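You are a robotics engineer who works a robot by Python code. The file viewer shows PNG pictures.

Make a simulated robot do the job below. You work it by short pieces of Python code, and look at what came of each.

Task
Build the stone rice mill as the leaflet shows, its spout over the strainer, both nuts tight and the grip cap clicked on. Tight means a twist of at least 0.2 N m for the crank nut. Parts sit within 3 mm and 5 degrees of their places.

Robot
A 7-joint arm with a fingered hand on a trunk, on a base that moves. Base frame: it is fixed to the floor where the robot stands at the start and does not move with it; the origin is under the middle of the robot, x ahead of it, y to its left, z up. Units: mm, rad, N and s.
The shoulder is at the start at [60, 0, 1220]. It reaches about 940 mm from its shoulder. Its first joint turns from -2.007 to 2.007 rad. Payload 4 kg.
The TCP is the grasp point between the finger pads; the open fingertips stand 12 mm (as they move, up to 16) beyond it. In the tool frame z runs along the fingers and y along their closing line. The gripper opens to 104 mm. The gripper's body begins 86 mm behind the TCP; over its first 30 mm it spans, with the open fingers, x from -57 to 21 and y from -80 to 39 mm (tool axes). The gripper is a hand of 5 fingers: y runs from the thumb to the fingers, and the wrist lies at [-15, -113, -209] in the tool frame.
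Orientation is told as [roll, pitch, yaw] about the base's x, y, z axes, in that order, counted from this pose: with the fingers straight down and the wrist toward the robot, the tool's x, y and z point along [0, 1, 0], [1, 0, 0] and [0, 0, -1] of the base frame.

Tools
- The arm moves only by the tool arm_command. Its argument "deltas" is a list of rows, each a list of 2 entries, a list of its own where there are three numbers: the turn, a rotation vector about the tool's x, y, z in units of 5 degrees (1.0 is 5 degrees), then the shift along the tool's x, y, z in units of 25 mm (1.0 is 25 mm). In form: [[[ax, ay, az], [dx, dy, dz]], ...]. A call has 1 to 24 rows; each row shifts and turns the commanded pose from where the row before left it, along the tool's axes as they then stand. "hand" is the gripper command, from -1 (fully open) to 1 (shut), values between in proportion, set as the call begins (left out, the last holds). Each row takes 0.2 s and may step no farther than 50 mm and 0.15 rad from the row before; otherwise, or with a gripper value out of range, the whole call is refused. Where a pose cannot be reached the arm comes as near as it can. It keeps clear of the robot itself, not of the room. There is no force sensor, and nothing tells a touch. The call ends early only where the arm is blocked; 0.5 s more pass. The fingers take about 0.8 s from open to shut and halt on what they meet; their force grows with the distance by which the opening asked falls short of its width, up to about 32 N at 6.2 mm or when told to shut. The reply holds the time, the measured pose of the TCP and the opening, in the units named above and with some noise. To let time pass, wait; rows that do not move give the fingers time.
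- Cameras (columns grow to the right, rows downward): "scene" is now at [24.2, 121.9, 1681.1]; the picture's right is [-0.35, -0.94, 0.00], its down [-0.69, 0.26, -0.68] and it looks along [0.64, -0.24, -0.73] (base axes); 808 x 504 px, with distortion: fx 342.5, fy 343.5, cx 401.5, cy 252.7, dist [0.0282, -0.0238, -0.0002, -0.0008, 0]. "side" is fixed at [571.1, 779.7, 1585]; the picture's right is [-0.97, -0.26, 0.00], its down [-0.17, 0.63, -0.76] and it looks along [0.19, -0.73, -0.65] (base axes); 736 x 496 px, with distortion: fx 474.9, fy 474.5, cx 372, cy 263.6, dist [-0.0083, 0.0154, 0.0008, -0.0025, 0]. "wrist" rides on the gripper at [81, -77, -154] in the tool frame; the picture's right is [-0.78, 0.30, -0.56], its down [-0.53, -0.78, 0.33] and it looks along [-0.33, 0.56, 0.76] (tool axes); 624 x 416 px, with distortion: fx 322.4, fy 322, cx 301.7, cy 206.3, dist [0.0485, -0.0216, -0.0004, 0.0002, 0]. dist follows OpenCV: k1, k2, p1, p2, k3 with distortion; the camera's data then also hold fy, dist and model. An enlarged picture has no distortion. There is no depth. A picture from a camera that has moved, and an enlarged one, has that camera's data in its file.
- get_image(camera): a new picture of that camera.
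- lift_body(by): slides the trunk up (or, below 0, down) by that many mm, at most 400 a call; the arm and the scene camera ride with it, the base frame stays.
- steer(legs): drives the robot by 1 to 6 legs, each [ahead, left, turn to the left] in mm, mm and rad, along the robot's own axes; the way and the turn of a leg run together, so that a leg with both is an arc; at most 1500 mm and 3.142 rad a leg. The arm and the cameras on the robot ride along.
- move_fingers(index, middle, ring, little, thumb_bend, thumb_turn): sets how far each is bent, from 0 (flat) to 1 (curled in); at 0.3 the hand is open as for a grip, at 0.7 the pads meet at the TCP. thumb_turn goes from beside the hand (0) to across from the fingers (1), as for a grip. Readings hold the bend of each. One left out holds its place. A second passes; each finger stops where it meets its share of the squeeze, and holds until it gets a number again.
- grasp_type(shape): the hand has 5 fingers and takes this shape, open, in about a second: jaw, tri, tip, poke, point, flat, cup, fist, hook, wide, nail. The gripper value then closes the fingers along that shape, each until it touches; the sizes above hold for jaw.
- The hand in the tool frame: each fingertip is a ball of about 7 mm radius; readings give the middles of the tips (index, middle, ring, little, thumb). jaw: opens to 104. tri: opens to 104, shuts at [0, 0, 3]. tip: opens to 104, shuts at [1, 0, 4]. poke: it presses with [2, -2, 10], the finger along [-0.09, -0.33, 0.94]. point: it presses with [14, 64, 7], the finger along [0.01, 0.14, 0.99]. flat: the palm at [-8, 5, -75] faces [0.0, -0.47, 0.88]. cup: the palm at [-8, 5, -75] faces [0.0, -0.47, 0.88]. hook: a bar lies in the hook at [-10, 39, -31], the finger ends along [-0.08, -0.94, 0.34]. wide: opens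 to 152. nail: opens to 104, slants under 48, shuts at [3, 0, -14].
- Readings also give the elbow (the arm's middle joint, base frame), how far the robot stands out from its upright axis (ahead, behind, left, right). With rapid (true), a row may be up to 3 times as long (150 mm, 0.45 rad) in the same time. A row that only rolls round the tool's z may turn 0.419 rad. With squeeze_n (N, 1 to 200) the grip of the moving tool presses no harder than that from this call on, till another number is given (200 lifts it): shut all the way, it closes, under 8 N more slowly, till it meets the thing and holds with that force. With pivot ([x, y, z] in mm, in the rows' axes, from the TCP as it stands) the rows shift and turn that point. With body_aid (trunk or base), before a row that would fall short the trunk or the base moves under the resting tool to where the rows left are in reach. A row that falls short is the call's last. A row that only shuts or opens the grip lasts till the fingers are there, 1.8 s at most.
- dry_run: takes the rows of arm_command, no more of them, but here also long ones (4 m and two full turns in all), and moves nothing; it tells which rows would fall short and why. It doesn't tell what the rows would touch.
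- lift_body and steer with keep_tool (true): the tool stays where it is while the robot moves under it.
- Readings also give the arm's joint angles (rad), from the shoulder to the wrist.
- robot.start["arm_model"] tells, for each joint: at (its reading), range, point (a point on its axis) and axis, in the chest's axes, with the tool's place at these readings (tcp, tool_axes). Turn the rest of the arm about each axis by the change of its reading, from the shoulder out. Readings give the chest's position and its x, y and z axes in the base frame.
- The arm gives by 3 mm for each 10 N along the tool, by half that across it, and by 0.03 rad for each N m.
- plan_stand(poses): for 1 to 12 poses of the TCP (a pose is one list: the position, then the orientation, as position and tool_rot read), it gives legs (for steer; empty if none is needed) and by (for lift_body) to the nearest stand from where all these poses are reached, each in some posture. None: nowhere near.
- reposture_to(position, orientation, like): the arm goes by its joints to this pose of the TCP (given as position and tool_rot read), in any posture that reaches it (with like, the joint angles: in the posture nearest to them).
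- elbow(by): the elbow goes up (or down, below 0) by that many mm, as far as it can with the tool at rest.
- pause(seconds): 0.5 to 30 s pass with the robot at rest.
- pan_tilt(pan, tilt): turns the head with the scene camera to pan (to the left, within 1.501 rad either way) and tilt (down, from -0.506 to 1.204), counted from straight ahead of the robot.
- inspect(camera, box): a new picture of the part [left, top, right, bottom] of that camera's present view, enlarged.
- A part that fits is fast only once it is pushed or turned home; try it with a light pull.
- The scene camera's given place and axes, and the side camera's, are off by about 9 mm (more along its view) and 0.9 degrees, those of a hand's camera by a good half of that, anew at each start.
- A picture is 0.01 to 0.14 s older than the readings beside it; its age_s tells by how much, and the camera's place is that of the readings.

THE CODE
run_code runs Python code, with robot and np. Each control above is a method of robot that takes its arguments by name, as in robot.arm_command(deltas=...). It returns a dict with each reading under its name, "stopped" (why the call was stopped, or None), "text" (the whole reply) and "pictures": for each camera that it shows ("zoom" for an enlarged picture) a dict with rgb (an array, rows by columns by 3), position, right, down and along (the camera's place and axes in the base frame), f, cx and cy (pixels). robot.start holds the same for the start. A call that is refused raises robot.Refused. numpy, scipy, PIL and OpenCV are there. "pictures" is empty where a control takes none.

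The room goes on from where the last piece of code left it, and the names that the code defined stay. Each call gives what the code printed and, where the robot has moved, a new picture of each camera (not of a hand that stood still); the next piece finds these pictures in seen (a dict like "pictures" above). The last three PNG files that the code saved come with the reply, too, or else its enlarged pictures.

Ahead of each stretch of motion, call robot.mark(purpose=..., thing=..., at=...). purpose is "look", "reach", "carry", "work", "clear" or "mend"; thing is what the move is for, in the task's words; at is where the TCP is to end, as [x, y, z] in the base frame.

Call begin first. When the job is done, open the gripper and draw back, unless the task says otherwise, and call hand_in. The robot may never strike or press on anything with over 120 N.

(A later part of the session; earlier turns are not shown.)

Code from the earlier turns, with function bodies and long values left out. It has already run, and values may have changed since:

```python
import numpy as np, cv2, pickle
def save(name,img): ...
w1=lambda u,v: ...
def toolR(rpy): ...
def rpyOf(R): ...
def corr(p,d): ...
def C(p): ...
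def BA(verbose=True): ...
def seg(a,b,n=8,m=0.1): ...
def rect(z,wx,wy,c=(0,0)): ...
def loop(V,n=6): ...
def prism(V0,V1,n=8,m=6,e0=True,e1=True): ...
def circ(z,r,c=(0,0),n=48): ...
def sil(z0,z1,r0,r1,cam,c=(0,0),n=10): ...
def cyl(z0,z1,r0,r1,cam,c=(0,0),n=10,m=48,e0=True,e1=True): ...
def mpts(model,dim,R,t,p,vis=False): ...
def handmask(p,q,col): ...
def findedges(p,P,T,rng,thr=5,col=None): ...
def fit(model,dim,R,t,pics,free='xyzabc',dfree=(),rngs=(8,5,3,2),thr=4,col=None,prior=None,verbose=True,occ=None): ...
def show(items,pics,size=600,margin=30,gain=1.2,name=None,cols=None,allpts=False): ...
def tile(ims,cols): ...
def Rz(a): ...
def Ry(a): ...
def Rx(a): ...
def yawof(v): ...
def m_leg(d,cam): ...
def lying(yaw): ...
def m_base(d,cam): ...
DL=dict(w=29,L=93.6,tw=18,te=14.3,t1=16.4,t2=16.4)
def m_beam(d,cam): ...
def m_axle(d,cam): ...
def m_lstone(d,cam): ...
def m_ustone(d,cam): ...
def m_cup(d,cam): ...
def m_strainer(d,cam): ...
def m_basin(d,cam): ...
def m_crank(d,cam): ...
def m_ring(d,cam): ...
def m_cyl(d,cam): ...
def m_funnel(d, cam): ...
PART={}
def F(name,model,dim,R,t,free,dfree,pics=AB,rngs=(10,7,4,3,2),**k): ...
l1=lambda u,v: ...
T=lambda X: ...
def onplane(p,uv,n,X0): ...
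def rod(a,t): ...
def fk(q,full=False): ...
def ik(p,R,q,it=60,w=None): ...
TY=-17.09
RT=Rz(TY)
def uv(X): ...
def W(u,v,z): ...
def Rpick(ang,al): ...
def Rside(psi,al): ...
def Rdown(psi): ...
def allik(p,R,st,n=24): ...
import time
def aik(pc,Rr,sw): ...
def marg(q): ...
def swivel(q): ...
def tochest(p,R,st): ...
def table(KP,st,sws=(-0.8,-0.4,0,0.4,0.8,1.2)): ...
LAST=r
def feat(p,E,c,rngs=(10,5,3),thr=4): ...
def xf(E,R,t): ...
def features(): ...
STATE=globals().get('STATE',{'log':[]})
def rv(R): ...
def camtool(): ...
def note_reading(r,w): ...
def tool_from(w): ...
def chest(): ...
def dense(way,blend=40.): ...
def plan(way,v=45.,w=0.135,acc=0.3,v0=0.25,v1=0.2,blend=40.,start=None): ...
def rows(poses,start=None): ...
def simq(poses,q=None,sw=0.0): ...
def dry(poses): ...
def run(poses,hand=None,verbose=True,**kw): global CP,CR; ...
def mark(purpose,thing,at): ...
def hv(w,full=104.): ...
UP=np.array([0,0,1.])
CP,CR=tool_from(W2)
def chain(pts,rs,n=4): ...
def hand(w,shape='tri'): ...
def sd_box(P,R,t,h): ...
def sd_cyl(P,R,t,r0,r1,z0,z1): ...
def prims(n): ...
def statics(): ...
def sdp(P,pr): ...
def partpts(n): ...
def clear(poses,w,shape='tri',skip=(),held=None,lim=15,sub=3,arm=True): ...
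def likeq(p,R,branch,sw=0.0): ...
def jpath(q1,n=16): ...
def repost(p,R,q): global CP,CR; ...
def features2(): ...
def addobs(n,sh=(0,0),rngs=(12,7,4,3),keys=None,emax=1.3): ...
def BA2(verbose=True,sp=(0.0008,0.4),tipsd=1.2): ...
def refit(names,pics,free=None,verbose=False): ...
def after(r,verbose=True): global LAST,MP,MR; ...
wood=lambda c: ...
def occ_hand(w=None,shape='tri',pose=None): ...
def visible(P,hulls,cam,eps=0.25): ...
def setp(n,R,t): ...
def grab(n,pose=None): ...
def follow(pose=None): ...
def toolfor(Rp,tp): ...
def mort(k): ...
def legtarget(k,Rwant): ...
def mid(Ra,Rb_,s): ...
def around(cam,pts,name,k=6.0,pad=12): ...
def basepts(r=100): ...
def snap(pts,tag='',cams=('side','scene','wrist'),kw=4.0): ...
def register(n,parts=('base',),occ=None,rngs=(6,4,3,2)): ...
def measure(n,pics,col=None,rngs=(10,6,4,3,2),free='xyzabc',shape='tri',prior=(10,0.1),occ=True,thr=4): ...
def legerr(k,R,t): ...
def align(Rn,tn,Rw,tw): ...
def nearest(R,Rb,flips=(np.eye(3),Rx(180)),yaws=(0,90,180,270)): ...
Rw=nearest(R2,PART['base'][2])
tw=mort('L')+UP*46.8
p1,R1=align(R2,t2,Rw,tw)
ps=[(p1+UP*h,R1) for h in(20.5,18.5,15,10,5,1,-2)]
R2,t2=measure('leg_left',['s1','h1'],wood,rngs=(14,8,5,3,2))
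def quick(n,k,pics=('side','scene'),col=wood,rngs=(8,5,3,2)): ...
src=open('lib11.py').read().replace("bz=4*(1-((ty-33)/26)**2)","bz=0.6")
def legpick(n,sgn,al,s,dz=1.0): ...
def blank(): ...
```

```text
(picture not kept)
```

```python
def go(ps,w=None,shape='tri',skip=(),held=None,hand=None,minclear=None,**kw):
    tx=dry(ps)
    if not tx.startswith('every row'): print(tx); raise RuntimeError('not reachable')
    return run(ps,hand=hand,**kw)
CP=CP+RT@[-0.4,-1.2,-0.3]
gp,gR=legpick('leg_far',1,22,10)
back=CP-CR[:,2]*40+UP*25
way=[(back,CR,30),(back+UP*90+RT@[30,30,0],mid(CR,gR,0.15),80),(gp+UP*170+RT@[-40,-20,0],mid(CR,gR,0.92),90),(gp+UP*70,gR,30),(gp,gR)]
ps=plan(way); print(len(ps)); print(simq(ps)[::3]); clear(ps,44); print(dry(ps)[:200])
```

```text
20
[[ 0.93  1.24 -0.    1.35 -1.94 -1.38  1.87]
 [ 0.87  1.   -0.    1.37 -1.99 -1.4   1.87]
 [ 0.71  0.92 -0.    1.35 -2.03 -1.28  1.67]
 [ 0.54  0.91 -0.    1.3  -2.07 -1.12  1.46]
 [ 0.38  0.91 -0.    1.24 -2.14 -0.94  1.27]
 [ 0.23  1.05 -0.    1.12 -2.18 -0.73  1.05]
 [ 0.19  1.29 -0.    0.97 -2.09 -0.63  0.87]]
clear: leg_left/middle 5.6@0, leg_left/index 5.7@0, mat/index 5.7@19, leg_far/thumb 6.4@19, leg_far/index 7.0@18, leg_far/middle 7.0@19, leg_left/thumb 8.0@0, mat/thumb 8.7@19, lstone/middle 10.0@19, mat/middle 11.6@19, table/index 12.5@19, lstone/index 14.8@19 of 20
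every row is in reach
fingertips at the last pose, as now bent (base frame): [[961.0, -97.0, 871.0], [973.0, -107.0, 878.0], [951.0, -118.0, 948.0], [957.0, -125.0, 958.0], [943.0, -131.0, 877.0]]
at 21 s; pictures: scene, wrist, side
```

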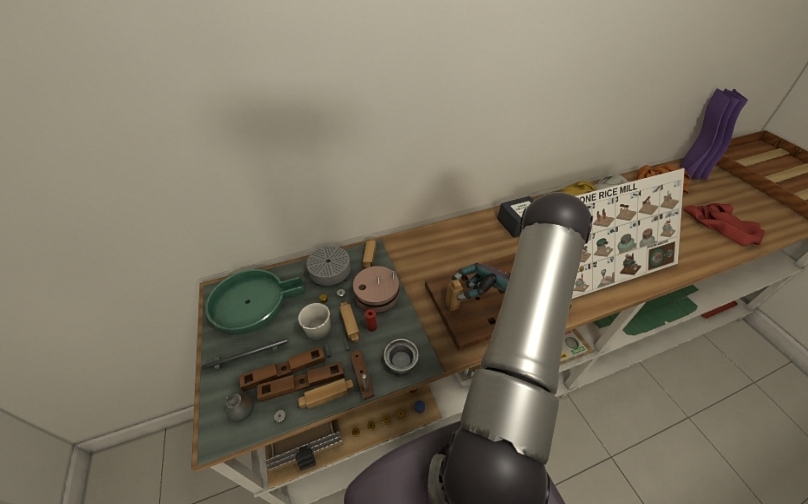

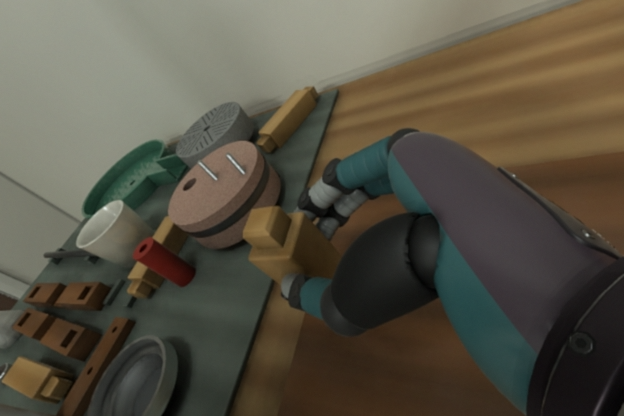

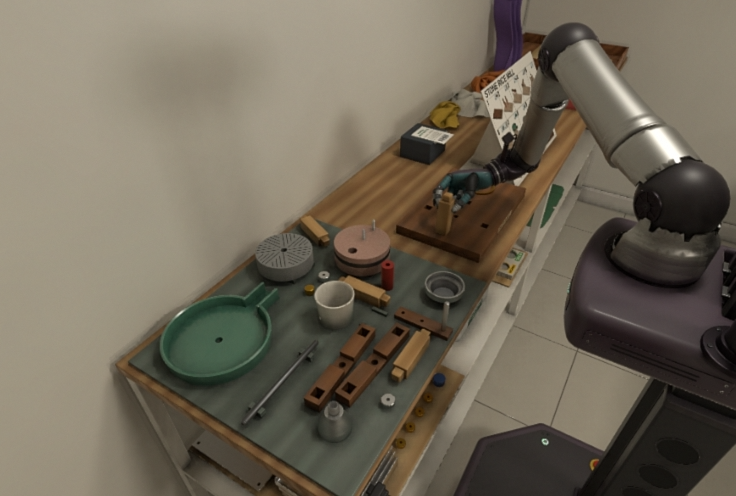

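```python
mark('clear','leg',back); run([(CP,CR)],hand=hv(44,102))
mark('reach','leg',gp); go(ps)
def inhand(n,col=wood,rngs=(20,12,7,4,3),cams=('wrist','side','scene'),shape='tri',showit=True,free='xyzabc',prior=(10,0.1),size=500,thr=4):
    snap(partpts(n),'1',cams); names=[{'side':'s1','scene':'h1','wrist':'w1'}[c] for c in cams]
    R2,t2=measure(n,names,col,rngs=rngs,shape=shape,free=free,prior=prior,thr=thr); setp(n,R2,t2)
    print('   in tool',(MR.T@(t2-MP)).round(1))
    if showit: show([PART[n]],names,size,name='c%d'%int(time.time()%100000),margin=60)
inhand('leg_far',cams=('wrist','side'),free='xyzc')
```

```text
t 22.4 stopped None | tcp [672.7   0.3 949.4] err [0.2 2.1 0.5] [-0.4  1.9  1.7] rot [ 0.12  0.07 -0.05] | w 46.5 q [ 0.78  1.26 -0.21  1.39 -1.75 -1.49  1.8 ] cz 1220.6
t 27.1 stopped None | tcp [947.2 170.6 878.7] err [1.4 1.9 1.5] [1.7 2.2 2.2] rot [ 0.02 -0.03  0.07] | w 46.5 q [ 0.14  1.32 -0.12  0.96 -1.93 -0.67  0.81] cz 1220.2
fit t [ 961.9  -124.4   872.95] n,med [(40, 0.35), (51, 0.52)] {}
   moved [-0.13 -0.22 -0.26] [ 0.    0.   -0.11]
   in tool [-7.9 -2.6  9.4]
at 27 s; pictures: scene, wrist, side, c51328.png
```

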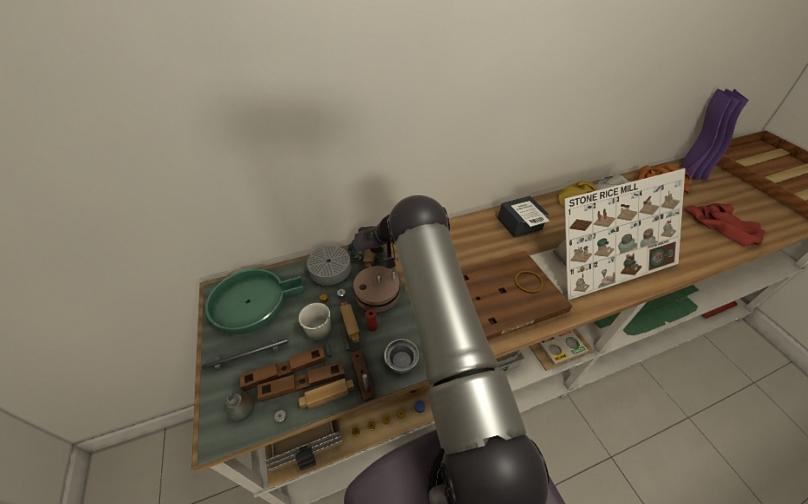

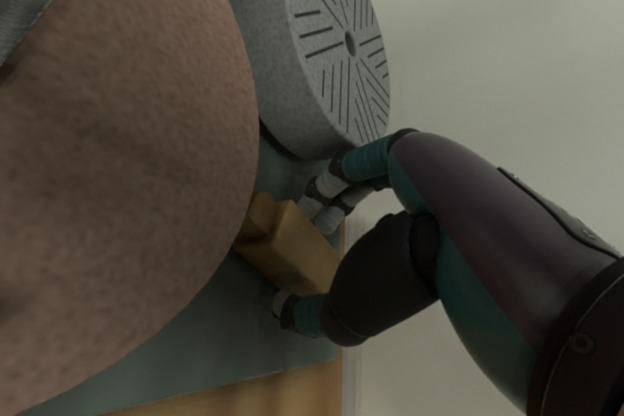

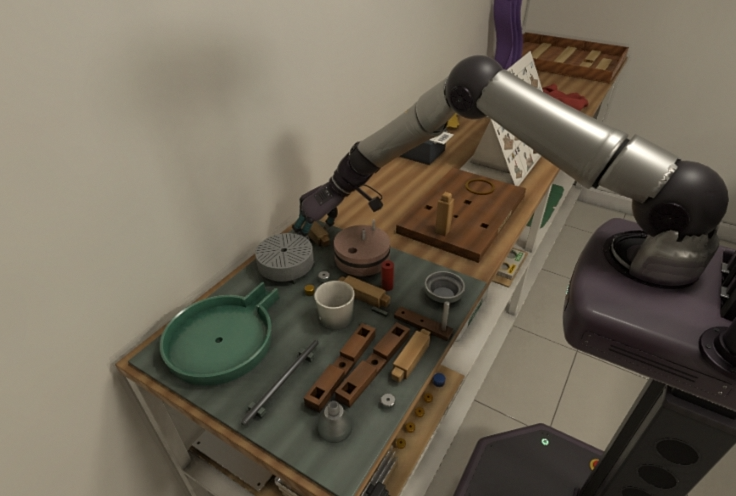

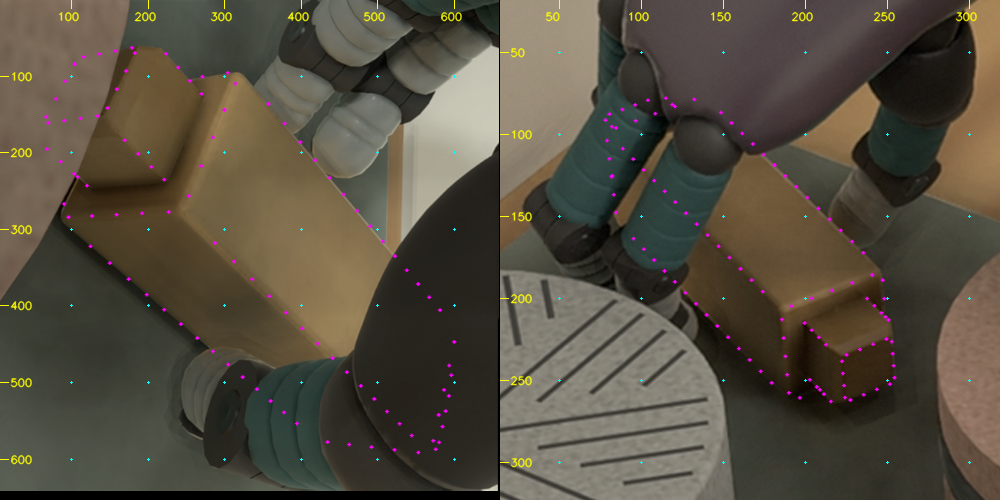

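```python
CP=CP-RT@[-0.4,-1.2,-0.3]
run([(CP,CR)],hand=1.0); print(LAST['fingertips'])
inhand('leg_far',cams=('wrist','side'),showit=False); grab('leg_far')
def legtarget(k,Rwant):
    Rh,th=STATE['T']; Rb=PART['base'][2]; c=[Rb@Rz(a)@f for a in(0,90,180,270) for f in(np.eye(3),Rx(180))]
    Rp=min(c,key=lambda Rp:np.linalg.norm(rv(Rp@Rh.T@Rwant.T))); return Rp,mort(k)+UP*47.6
Rp,tp=legtarget('F',Rside(90,22)); ip,iR=toolfor(Rp,tp); print(uv(ip),np.degrees(rv(iR@Rside(90,22).T)))
way=[(CP+UP*80,CR,50),(W(880,60,1060),mid(CR,iR,0.4),150),(ip+UP*120+RT@[10,10,0],mid(CR,iR,0.97),70),(ip+UP*60,iR,30),(ip+UP*24,iR)]
ps=plan(way,v=48); print(len(ps)); print(simq(ps)[::3]); clear(ps,26,held=('leg_far',(MP,MR))); blank()
```

```text
t 29.6 stopped None | tcp [946.9 170.  879.1] err [0.7 0.2 1.5] [1.  0.4 2.1] rot [0.06 0.01 0.06] | w 20.6 q [ 0.14  1.32 -0.12  0.96 -1.93 -0.67  0.81] cz 1220.2
[[8.3, 18.4, 3.4], [-7.5, 18.4, 3.7], [-25.4, -5.7, -63.6], [-36.8, -5.9, -69.4], [0.7, -21.1, 2.4]]
fit t [ 962.48 -124.29  873.16] n,med [(39, 0.33), (47, 0.36)] {}
   moved [0.52 0.27 0.2 ] [-0.23 -0.15 -0.1 ]
   in tool [-8.2 -1.5  9.7]
[754.98 -81.46 937.31] [ 0.18 -0.33 -0.23]
19
[[ 0.19  1.28 -0.    0.98 -2.09 -0.63  0.87]
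 [ 0.29  1.12 -0.    1.03 -2.17 -0.83  1.15]
 [ 0.44  1.1  -0.    0.96 -2.15 -1.1   1.45]
 [ 0.59  1.14 -0.    0.91 -2.08 -1.3   1.72]
 [ 0.73  1.21 -0.    0.89 -2.   -1.44  1.96]
 [ 0.87  1.29 -0.    0.88 -1.93 -1.54  2.21]
 [ 0.9   1.5  -0.    0.74 -1.92 -1.54  2.2 ]]
clear: leaflet/wrist 0.7@18, leaflet/forearm 2.6@18, base/HELD 8.6@18 of 19
at 30 s; pictures: scene, wrist, side, z.png
```

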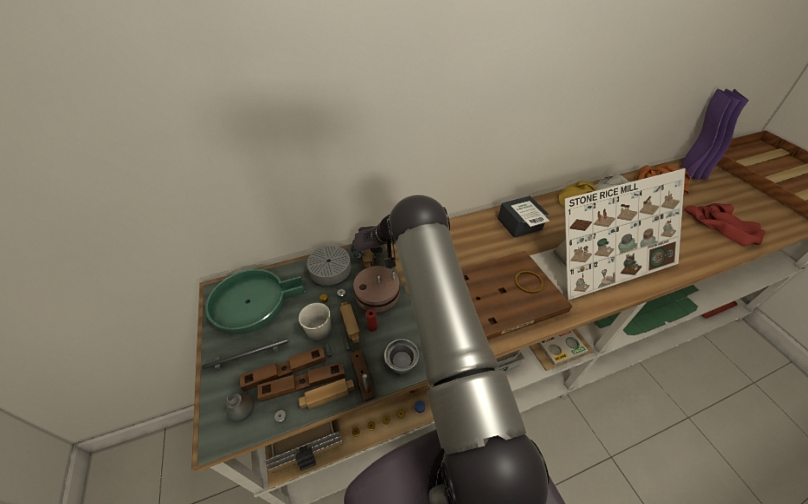

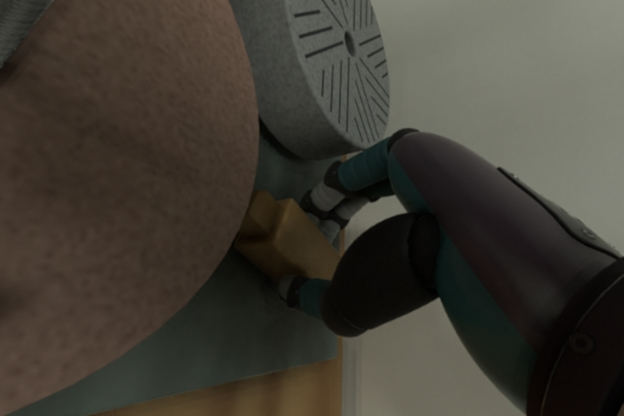

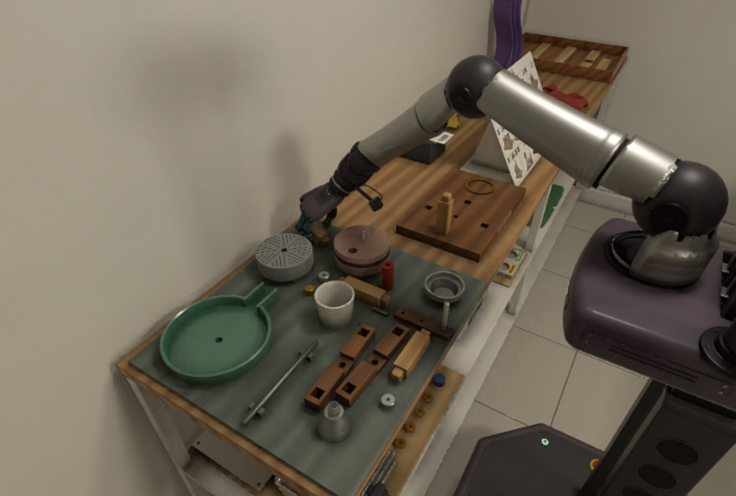

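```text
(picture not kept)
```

```python
Rp,tp=legtarget('N',Rside(90,22)); ip,iR=toolfor(Rp,tp); print(uv(ip))
way=[(CP+UP*90,CR,50),(W(830,60,1090),mid(CR,iR,0.35),150),(ip+UP*140+RT@[10,0,0],mid(CR,iR,0.97),70),(ip+UP*60,iR,30),(ip+UP*24,iR)]
ps=plan(way,v=48); print(len(ps)); print(simq(ps)[::4]); clear(ps+[(ip,iR)],26,held=('leg_far',(MP,MR)),lim=25,skip=['base'])
def mclear(*a,**k):
    import io,contextlib; b=io.StringIO()
    with contextlib.redirect_stdout(b): clear(*a,**k)
    s=b.getvalue(); import re; v=[float(x) for x in re.findall(r' (-?\d+\.\d)@',s)]; return min(v) if v else 99
assert mclear(ps[2:]+[(ip,iR)],26,held=('leg_far',(MP,MR)),skip=['base'])>10
mark('carry','leg',ip); go(ps); follow()
R2,t2=quick('leg_far','N',rngs=(14,8,5,3,2)); show([PART['leg_far']],['s1','h1'],500,name='c8',margin=60)
```

```text
[595.58 -81.34 937.31]
20
[[ 0.19  1.28 -0.    0.98 -2.09 -0.63  0.87]
 [ 0.34  1.   -0.    1.15 -2.16 -0.89  1.17]
 [ 0.6   0.91 -0.    1.24 -2.11 -1.21  1.46]
 [ 0.86  0.95 -0.    1.32 -2.07 -1.44  1.7 ]
 [ 1.12  1.1  -0.    1.33 -2.09 -1.6   1.93]]
clear: table/HELD 12.1@20, mat/HELD 16.6@0, lstone/index 19.4@0, lstone/middle 21.0@0, mat/index 24.1@0 of 21
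t 34.4 stopped None | tcp [599.1 -82.5 962.6] err [ 3.5 -1.2  1.3] [ 1.9 -0.9  2.5] rot [-0.04 -0.09  0.08] | w 19.4 q [ 0.95  1.32 -0.28  1.24 -1.85 -1.71  1.81] cz 1220.3
reg s1 shift px [-0.4  0.3] n 173 med 0.15
reg h1 shift px [ 0.8 -0.1] n 128 med 0.22
fit t [ 548.44 -248.06  952.74] n,med [(96, 0.67), (85, 0.5)] {}
   moved [-0.51  0.66  1.34] [-0.31 -3.3  -1.68]
   tip-mortise [ 6.73 -0.99 11.15] shoulder gap 27.52 rot [-0.35 -3.39 -1.6 ]
at 34 s; pictures: scene, wrist, side, c8.png
```

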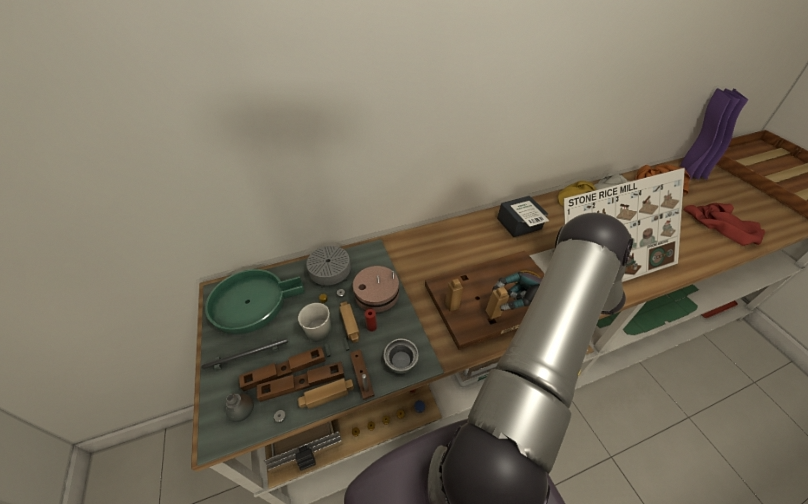

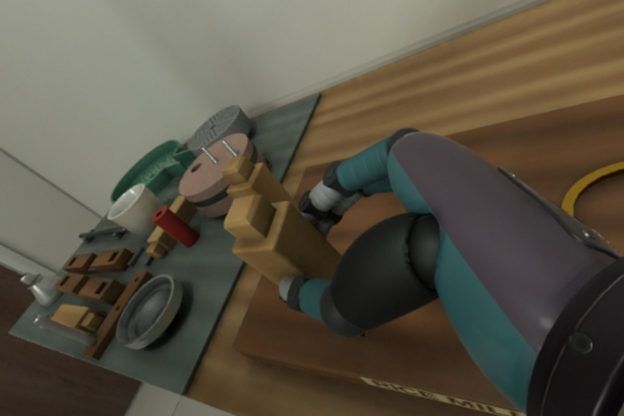

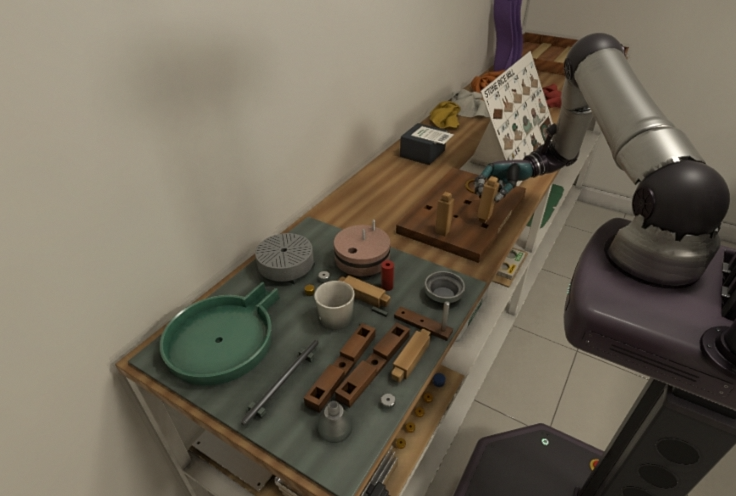

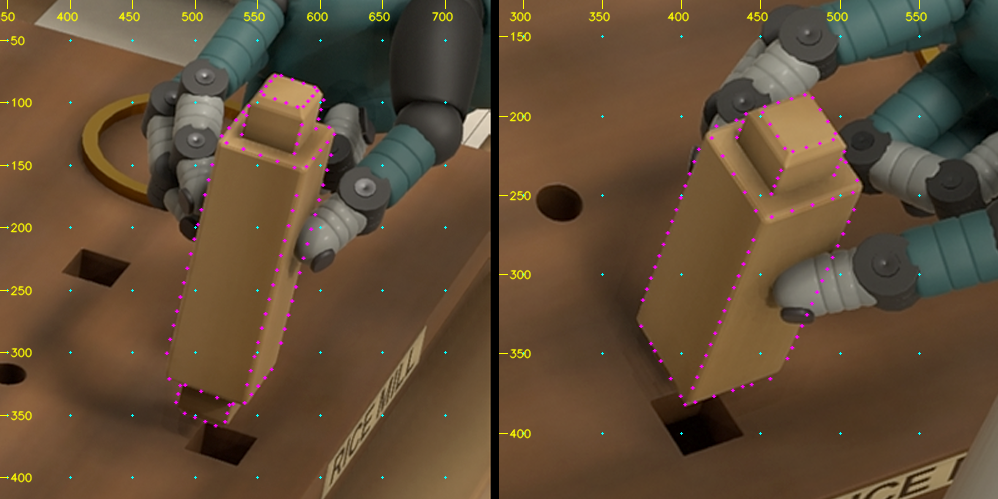

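```python
DL.update(w=29.3,L=94.2,t1=16.3,t2=16.3)
R2,t2=quick('leg_far','N',('side','scene','wrist'),rngs=(8,5,3,2))
def legalign(n,k):
    m,d,R2,t2=PART[n]; grab(n); return align(R2,t2,nearest(R2,PART['base'][2]),mort(k)+UP*47.6)
p1,R1=legalign('leg_far','N'); print(uv(p1-CP))
run(plan([(p1+UP*19.5,R1)],v=12,w=0.04)); follow()
R2,t2=quick('leg_far','N',rngs=(8,5,3,2)); show([PART['leg_far']],['s1','h1'],500,name='c9',margin=60)
```

```text
reg s1 shift px [-0.4  0.3] n 174 med 0.17
reg h1 shift px [ 0.8 -0.1] n 129 med 0.21
fit t [ 548.64 -248.84  951.97] n,med [(92, 0.74), (89, 0.45), (48, 0.38)] {}
   moved [ 0.43 -0.68 -0.77] [-0.37 -0.09  1.35]
   tip-mortise [ 7.27 -2.   10.39] shoulder gap 26.76 rot [-0.68 -3.49 -0.25]
[ -2.83   1.12 -25.82]
t 36.8 stopped None | tcp [595.8 -80.3 955.3] err [ 3.1 -0.1  0.3] [ 1.8 -0.   1.9] rot [ 0.08 -0.09 -0.15] | w 20.1 q [ 0.94  1.33 -0.3   1.24 -1.86 -1.7   1.85] cz 1220.3
reg s1 shift px [-0.5  0.2] n 169 med 0.18
reg h1 shift px [ 0.9 -0.2] n 120 med 0.27
fit t [ 543.52 -242.99  945.28] n,med [(93, 0.71), (98, 0.38)] {}
   moved [-2.72  1.73  0.44] [ 2.77  8.28 -2.88]
   tip-mortise [-12.21   6.24   4.32] shoulder gap 20.52 rot [ 2.86  8.28 -3.12]
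at 37 s; pictures: scene, wrist, side, c9.png
```

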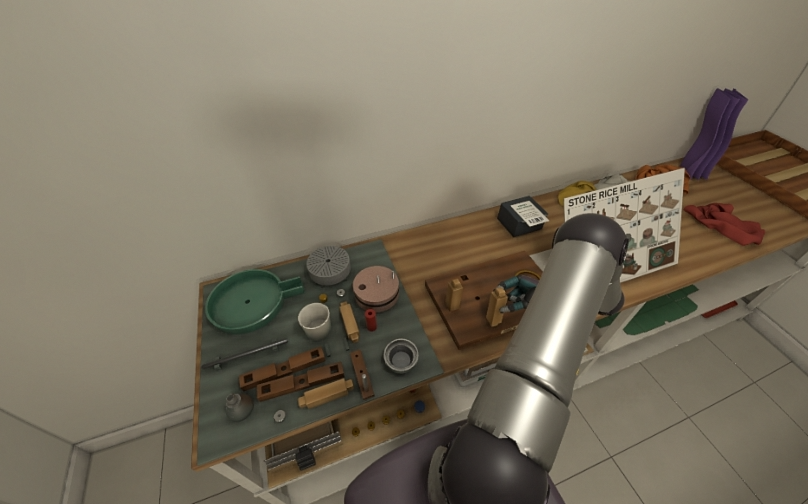

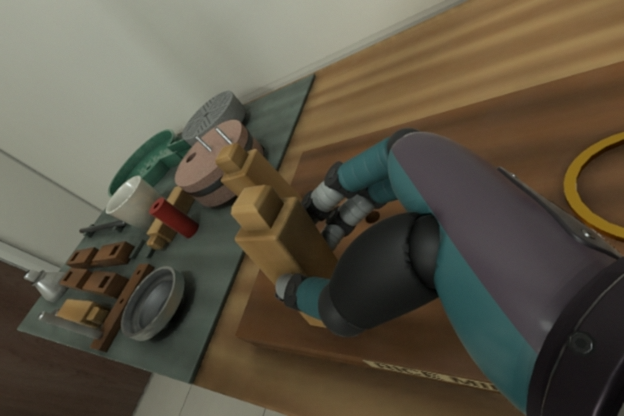

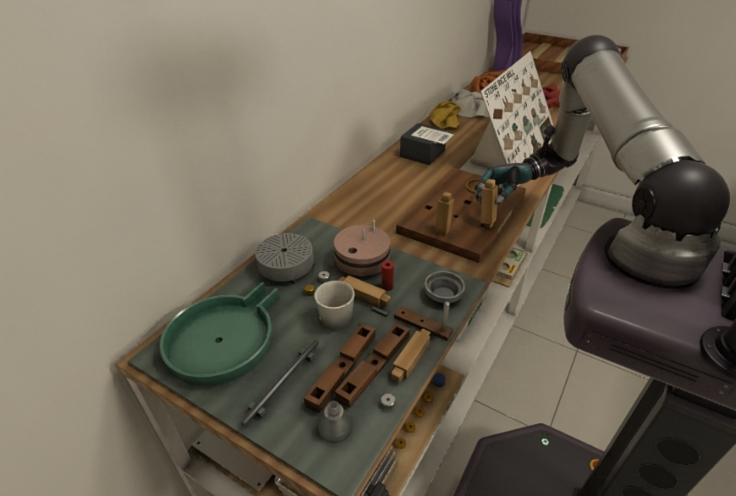

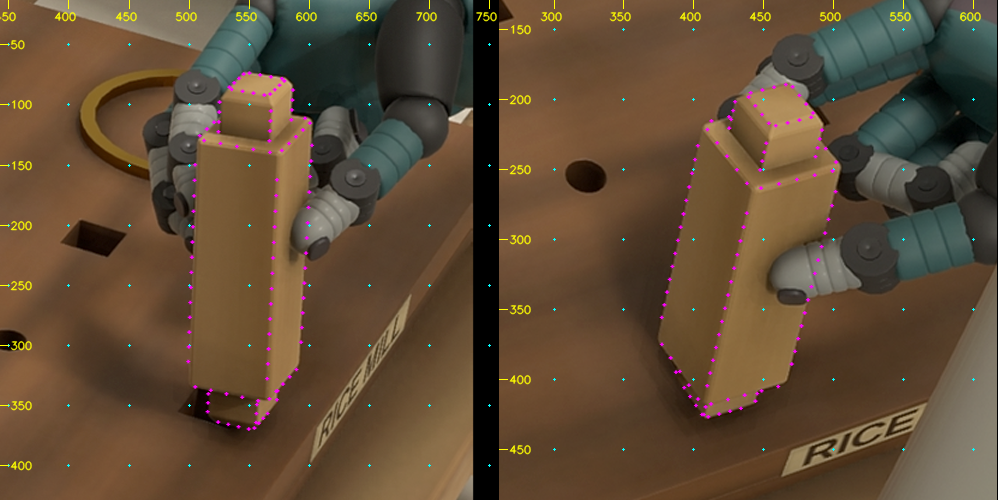

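```python
print(LAST['fingertips'],LAST['bend'],LAST['gripper_width'])
for i in range(3):
    snap(partpts('leg_far'),'1',('wrist',)); R2,t2=measure('leg_far',['w1'],wood,rngs=(25,15,8,5,3)); setp('leg_far',R2,t2); legerr('N',R2,t2)
g=robot.get_image(camera='wrist'); print(g['pictures']['wrist']['age_s'])
snap(np.vstack([partpts('leg_far'),MP+np.array([[0,60,-60],[0,-60,-60],[-60,0,-60]])@MR.T]),'1')
show([PART['leg_far']],['w1','s1','h1'],600,name='c10',margin=110)
```

```text
[[8.7, 17.9, 4.3], [-13.2, 15.3, 3.3], [-26.2, -3.9, -65.2], [-37.2, -5.8, -71.2], [2.1, -21.5, 2.6]] [0.62, 0.64, 1.0, 1.0, 0.59, 1.0] 20.1
fit t [ 545.   -243.8   944.52] n,med [(58, 0.44)] {}
   moved [ 1.65 -0.34 -0.76] [0.17 0.23 2.61]
   tip-mortise [-10.96   5.68   3.61] shoulder gap 19.8 rot [ 2.84  8.58 -0.51]
fit t [ 545.18 -243.65  944.33] n,med [(57, 0.4)] {}
   moved [ 0.13  0.19 -0.19] [-0.14  0.07  0.21]
   tip-mortise [-10.91   5.68   3.42] shoulder gap 19.61 rot [ 2.69  8.66 -0.32]
fit t [ 545.09 -243.72  944.42] n,med [(57, 0.41)] {}
   moved [-0.06 -0.09  0.09] [ 0.07 -0.04 -0.1 ]
   tip-mortise [-10.93   5.69   3.51] shoulder gap 19.7 rot [ 2.77  8.62 -0.41]
0.039
at 37 s; pictures: c10.png
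```

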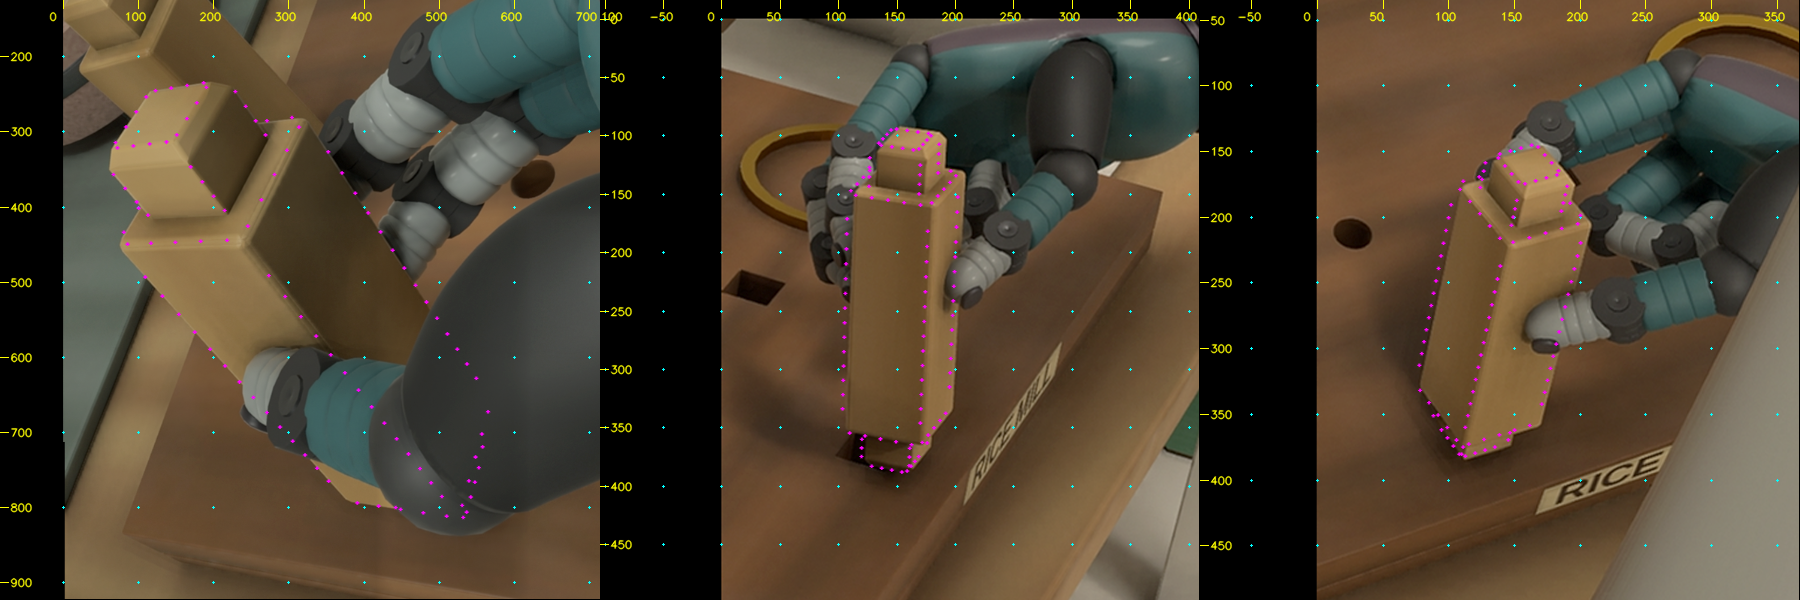

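```python
mark('carry','leg',p1)
run([(CP,CR)],hand=hv(25.5,102)); print(LAST['fingertips'],LAST['bend'])
setp('leg_far',mid(PART['leg_far'][2],nearest(PART['leg_far'][2],PART['base'][2]),0.5),PART['leg_far'][3])
R2,t2=quick('leg_far','N',('side','scene','wrist'),rngs=(25,14,8,5,3,2)); show([PART['leg_far']],['s1','h1','w1'],500,name='c11',margin=60)
```

```text
t 38.1 stopped None | tcp [595.8 -80.4 955.5] err [ 3.  -0.2  0.5] [ 1.7 -0.1  2. ] rot [ 0.08 -0.07 -0.15] | w 27.4 q [ 0.94  1.33 -0.3   1.24 -1.86 -1.7   1.85] cz 1220.3
[[7.8, 19.2, 4.0], [-8.9, 19.7, 2.8], [-24.9, -6.9, -58.0], [-36.1, -7.2, -65.1], [0.6, -20.4, 3.1]] [0.61, 0.61, 0.98, 0.99, 0.59, 1.0]
reg s1 shift px [-0.5  0.2] n 162 med 0.17
reg h1 shift px [ 0.9 -0.1] n 121 med 0.25
fit t [ 544.55 -245.5   941.02] n,med [(93, 0.67), (89, 0.49), (40, 0.72)] {}
   moved [ 0.01 -1.86 -3.4 ] [-1.4   2.08 -0.95]
   tip-mortise [-8.48  0.85 -0.29] shoulder gap 16.01 rot [ 0.02  6.37 -1.24]
at 38 s; pictures: scene, wrist, side, c11.png
```

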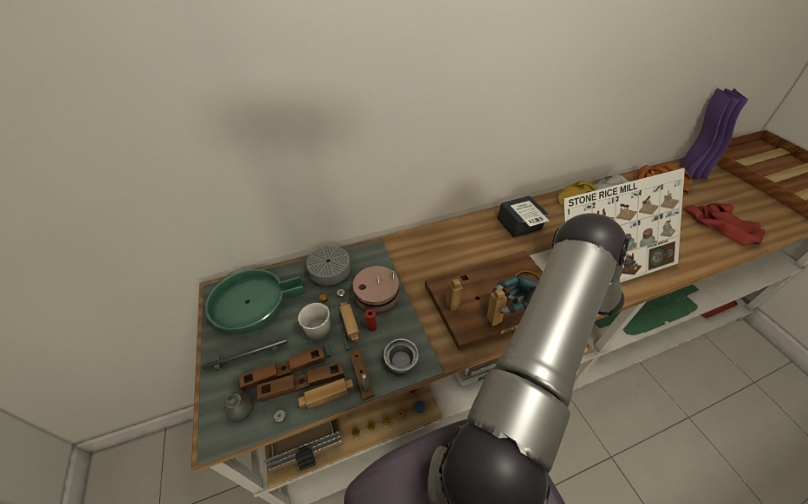

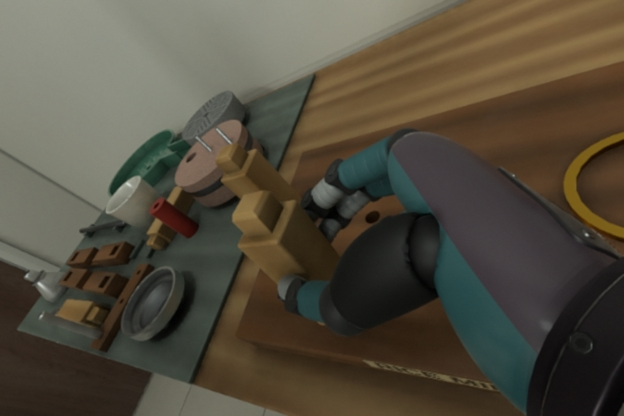

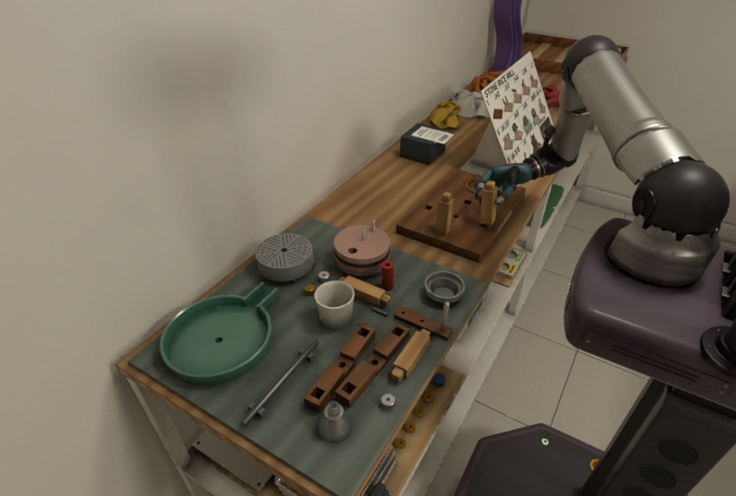

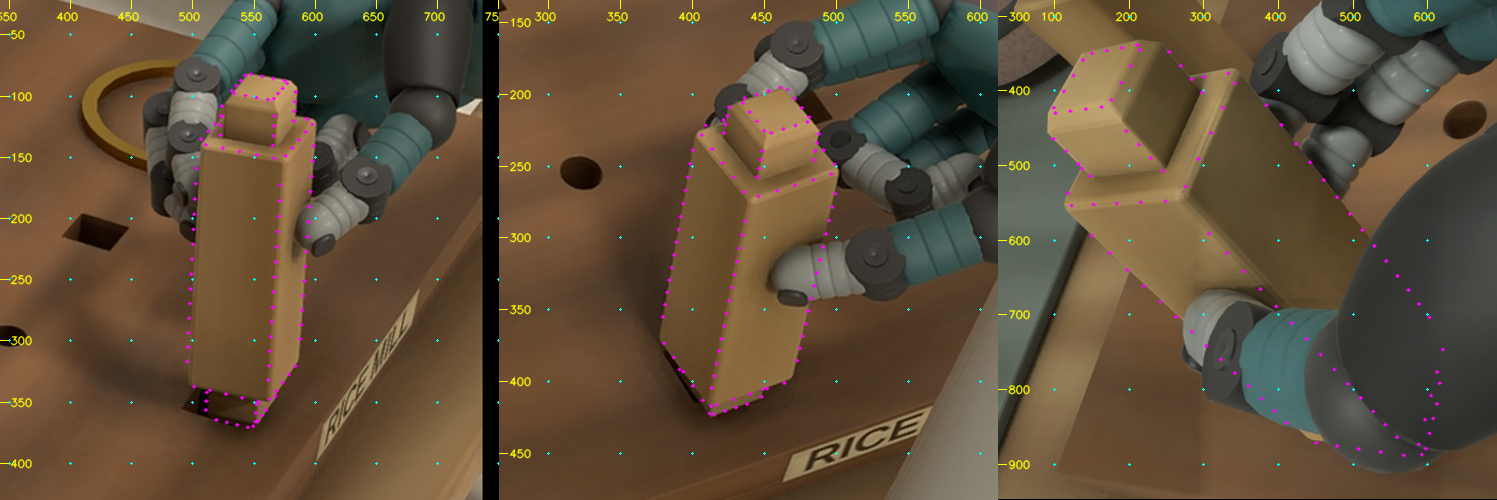

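```python
mark('mend','leg',p1)
run([(CP,CR)],hand=1.0,squeeze_n=15); print(LAST['fingertips'],LAST['bend'])
R2,t2=quick('leg_far','N',('side','scene','wrist'),rngs=(20,12,8,5,3,2)); show([PART['leg_far']],['s1','h1','w1'],500,name='c12',margin=60)
print(np.degrees(uv(rv(CR@iR.T))))
```

```text
t 39.0 stopped None | tcp [595.7 -80.4 955.6] err [ 3.  -0.2  0.6] [ 1.7 -0.1  1.9] rot [ 0.09 -0.07 -0.16] | w 25.4 q [ 0.94  1.33 -0.3   1.24 -1.86 -1.7   1.85] cz 1220.3
[[9.0, 19.2, 4.1], [-8.5, 18.0, 2.9], [-24.8, -6.0, -65.0], [-37.4, -5.9, -70.5], [1.5, -21.4, 3.7]] [0.61, 0.62, 1.0, 1.0, 0.6, 1.0]
reg s1 shift px [-0.5  0.2] n 169 med 0.18
reg h1 shift px [ 0.8 -0.1] n 119 med 0.23
fit t [ 544.31 -245.03  941.63] n,med [(91, 0.68), (89, 0.43), (38, 0.8)] {}
   moved [-0.37  0.38  0.61] [-0.48  0.05 -0.52]
   tip-mortise [-8.91  0.77  0.33] shoulder gap 16.63 rot [-0.43  6.42 -1.78]
[0.68 3.49 0.25]
at 39 s; pictures: scene, wrist, side, c12.png
```

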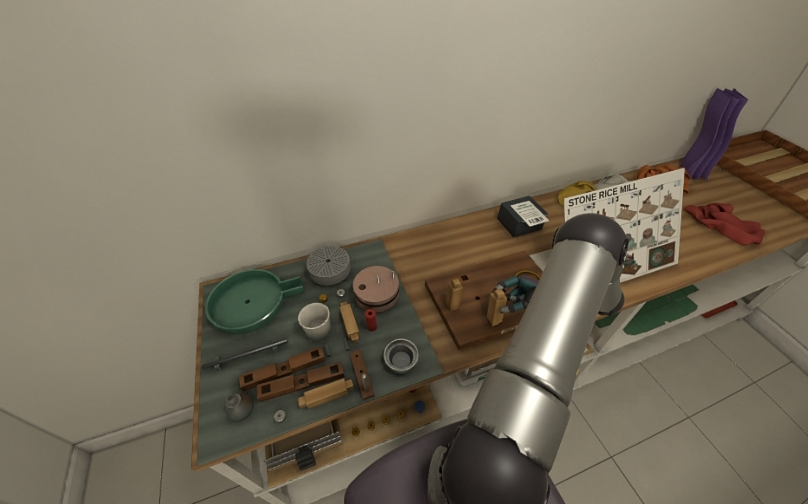

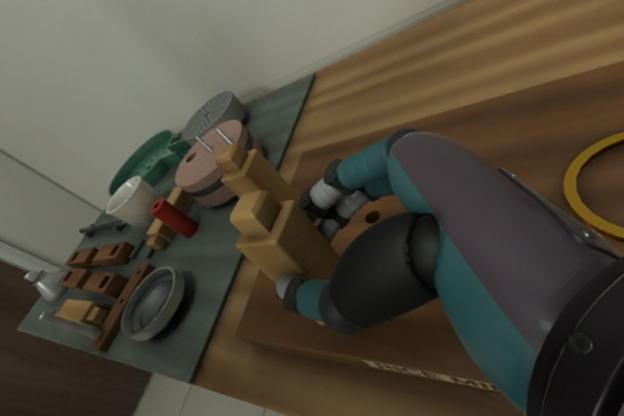

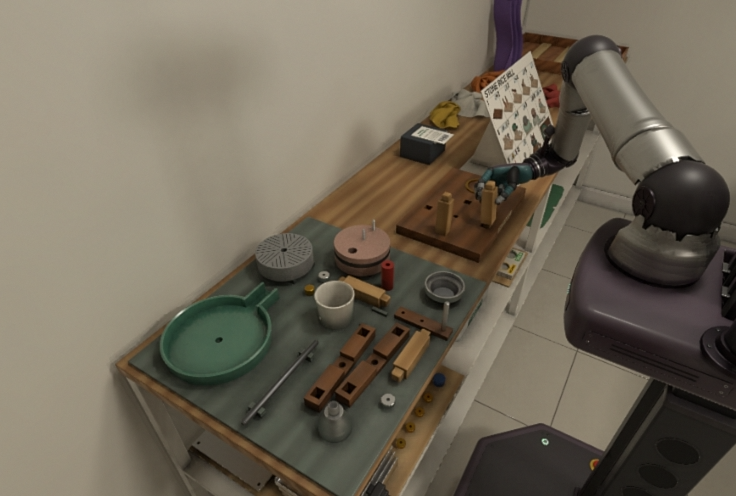

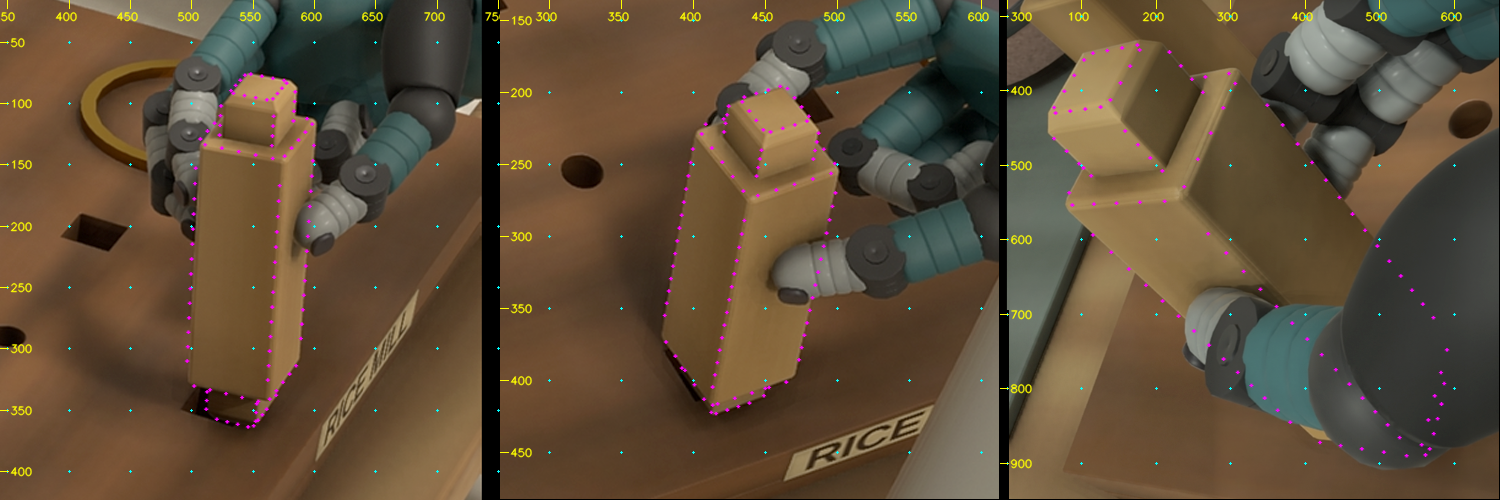

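```python
p1,R1=legalign('leg_far','N'); print(uv(p1-CP))
run(plan([(CP+UP*3,CR,3),(p1+UP*19.5,R1)],v=10,w=0.045)); follow(); print(LAST['fingertips'])
R2,t2=quick('leg_far','N',('side','scene','wrist'),rngs=(20,12,8,5,3,2)); show([PART['leg_far']],['s1','h1','w1'],600,name='c13',margin=30)
```

```text
[  0.53  -1.24 -15.6 ]
t 40.7 stopped None | tcp [594.2 -81.5 958.3] err [ 0.9 -0.  -0.6] [ 0.4 -1.2  0. ] rot [-0.03 -0.1   0.23] | w 24.7 q [ 0.97  1.36 -0.27  1.19 -1.86 -1.76  1.78] cz 1220.3
[[9.0, 19.2, 4.1], [-8.6, 17.7, 4.0], [-25.3, -4.4, -66.4], [-37.4, -5.9, -70.5], [2.3, -20.6, 2.6]]
reg s1 shift px [-0.3  0.2] n 171 med 0.17
reg h1 shift px [ 0.9 -0.2] n 130 med 0.19
fit t [ 544.55 -245.64  944.72] n,med [(88, 0.39), (92, 0.62), (53, 0.54)] {}
   moved [0.57 0.59 0.63] [0.33 1.38 1.86]
   tip-mortise [-2.92  0.8   3.04] shoulder gap 19.43 rot [0.19 1.35 2.24]
at 41 s; pictures: scene, wrist, side, c13.png
```

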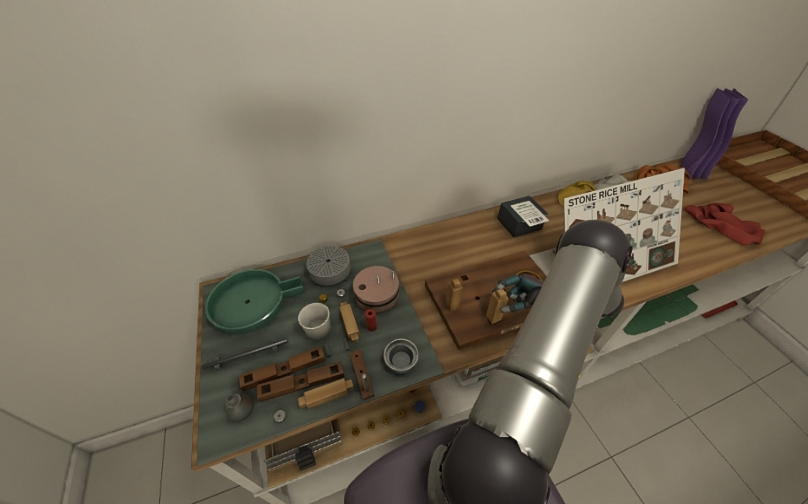

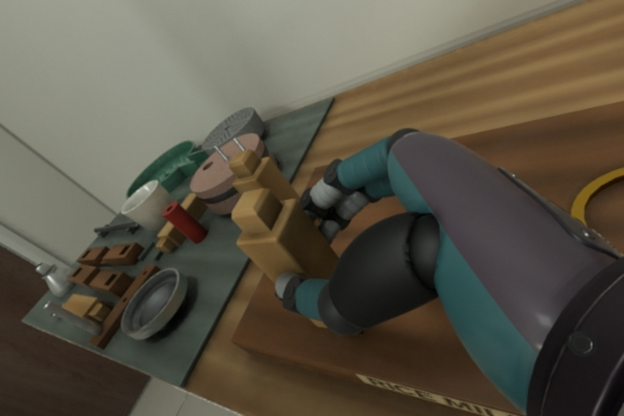

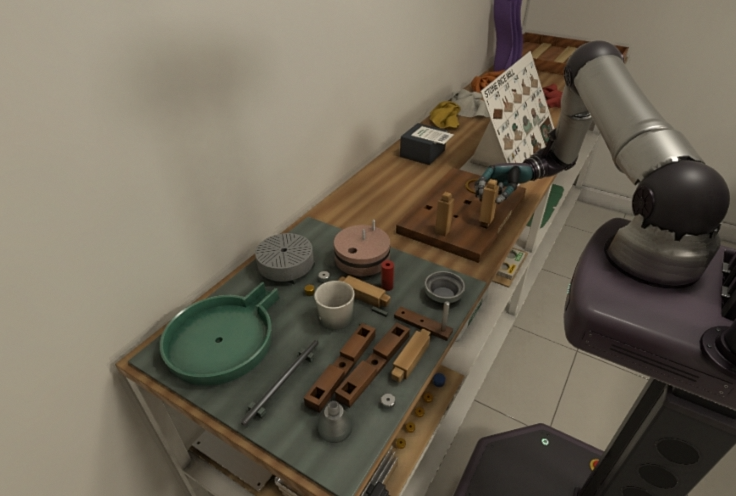

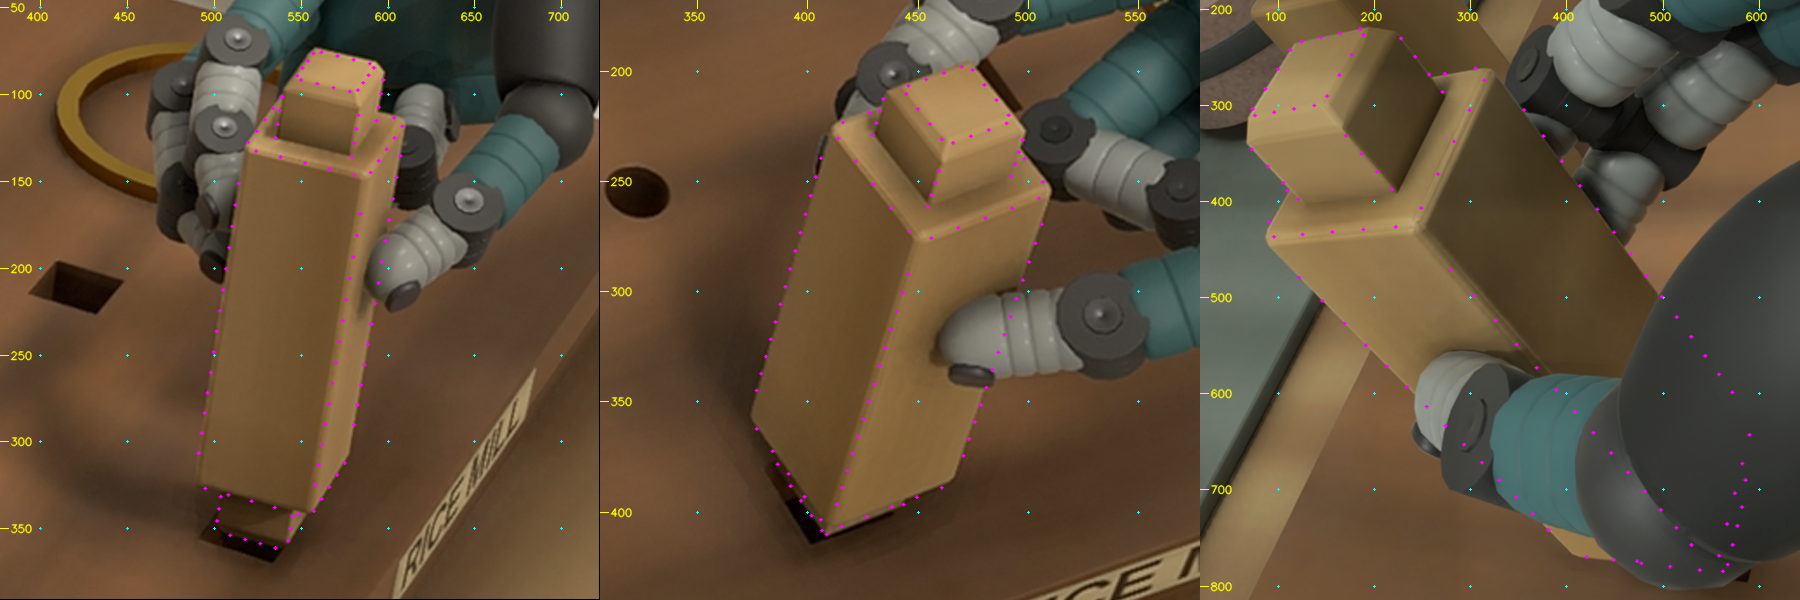

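```python
def insert_leg(n,k,h0):
    global p1,R1
    p1,R1=legalign(n,k); mark('work','leg',p1)
    hs=[h for h in(22,19) if h<h0+0.5] or [h0]
    run([(p1+UP*h,R1) for h in hs+[17,14.5,11,6,1,-2.5]]); follow(); print(LAST['fingertips'])
    return quick(n,k,rngs=(14,8,5,3,2))
insert_leg('leg_far','N',19.4); show([PART['leg_far']],['s1','h1'],500,name='c14',margin=40)
```

```text
t 42.6 stopped None | tcp [594.9 -84.2 938.5] err [ 0.8 -2.1  0.7] [ 1.  -0.1  1.5] rot [-0.22 -0.15 -0.06] | w 23.5 q [ 1.    1.4  -0.24  1.19 -1.84 -1.72  1.74] cz 1218.7
[[9.0, 19.2, 4.1], [-8.6, 17.7, 4.0], [-25.3, -4.4, -66.4], [-37.4, -5.9, -70.5], [4.0, -21.2, 3.5]]
reg s1 shift px [-0.3  0.2] n 148 med 0.16
reg h1 shift px [ 0.7 -0.2] n 140 med 0.29
fit t [ 545.67 -246.68  925.49] n,med [(83, 0.7), (86, 0.47)] {}
   moved [0.07 2.06 0.6 ] [-0.02 -0.1  -2.83]
   tip-mortise [  0.11  -0.26 -16.21] shoulder gap 0.19 rot [-0.2  -0.15 -3.12]
at 43 s; pictures: scene, wrist, side, c14.png
```

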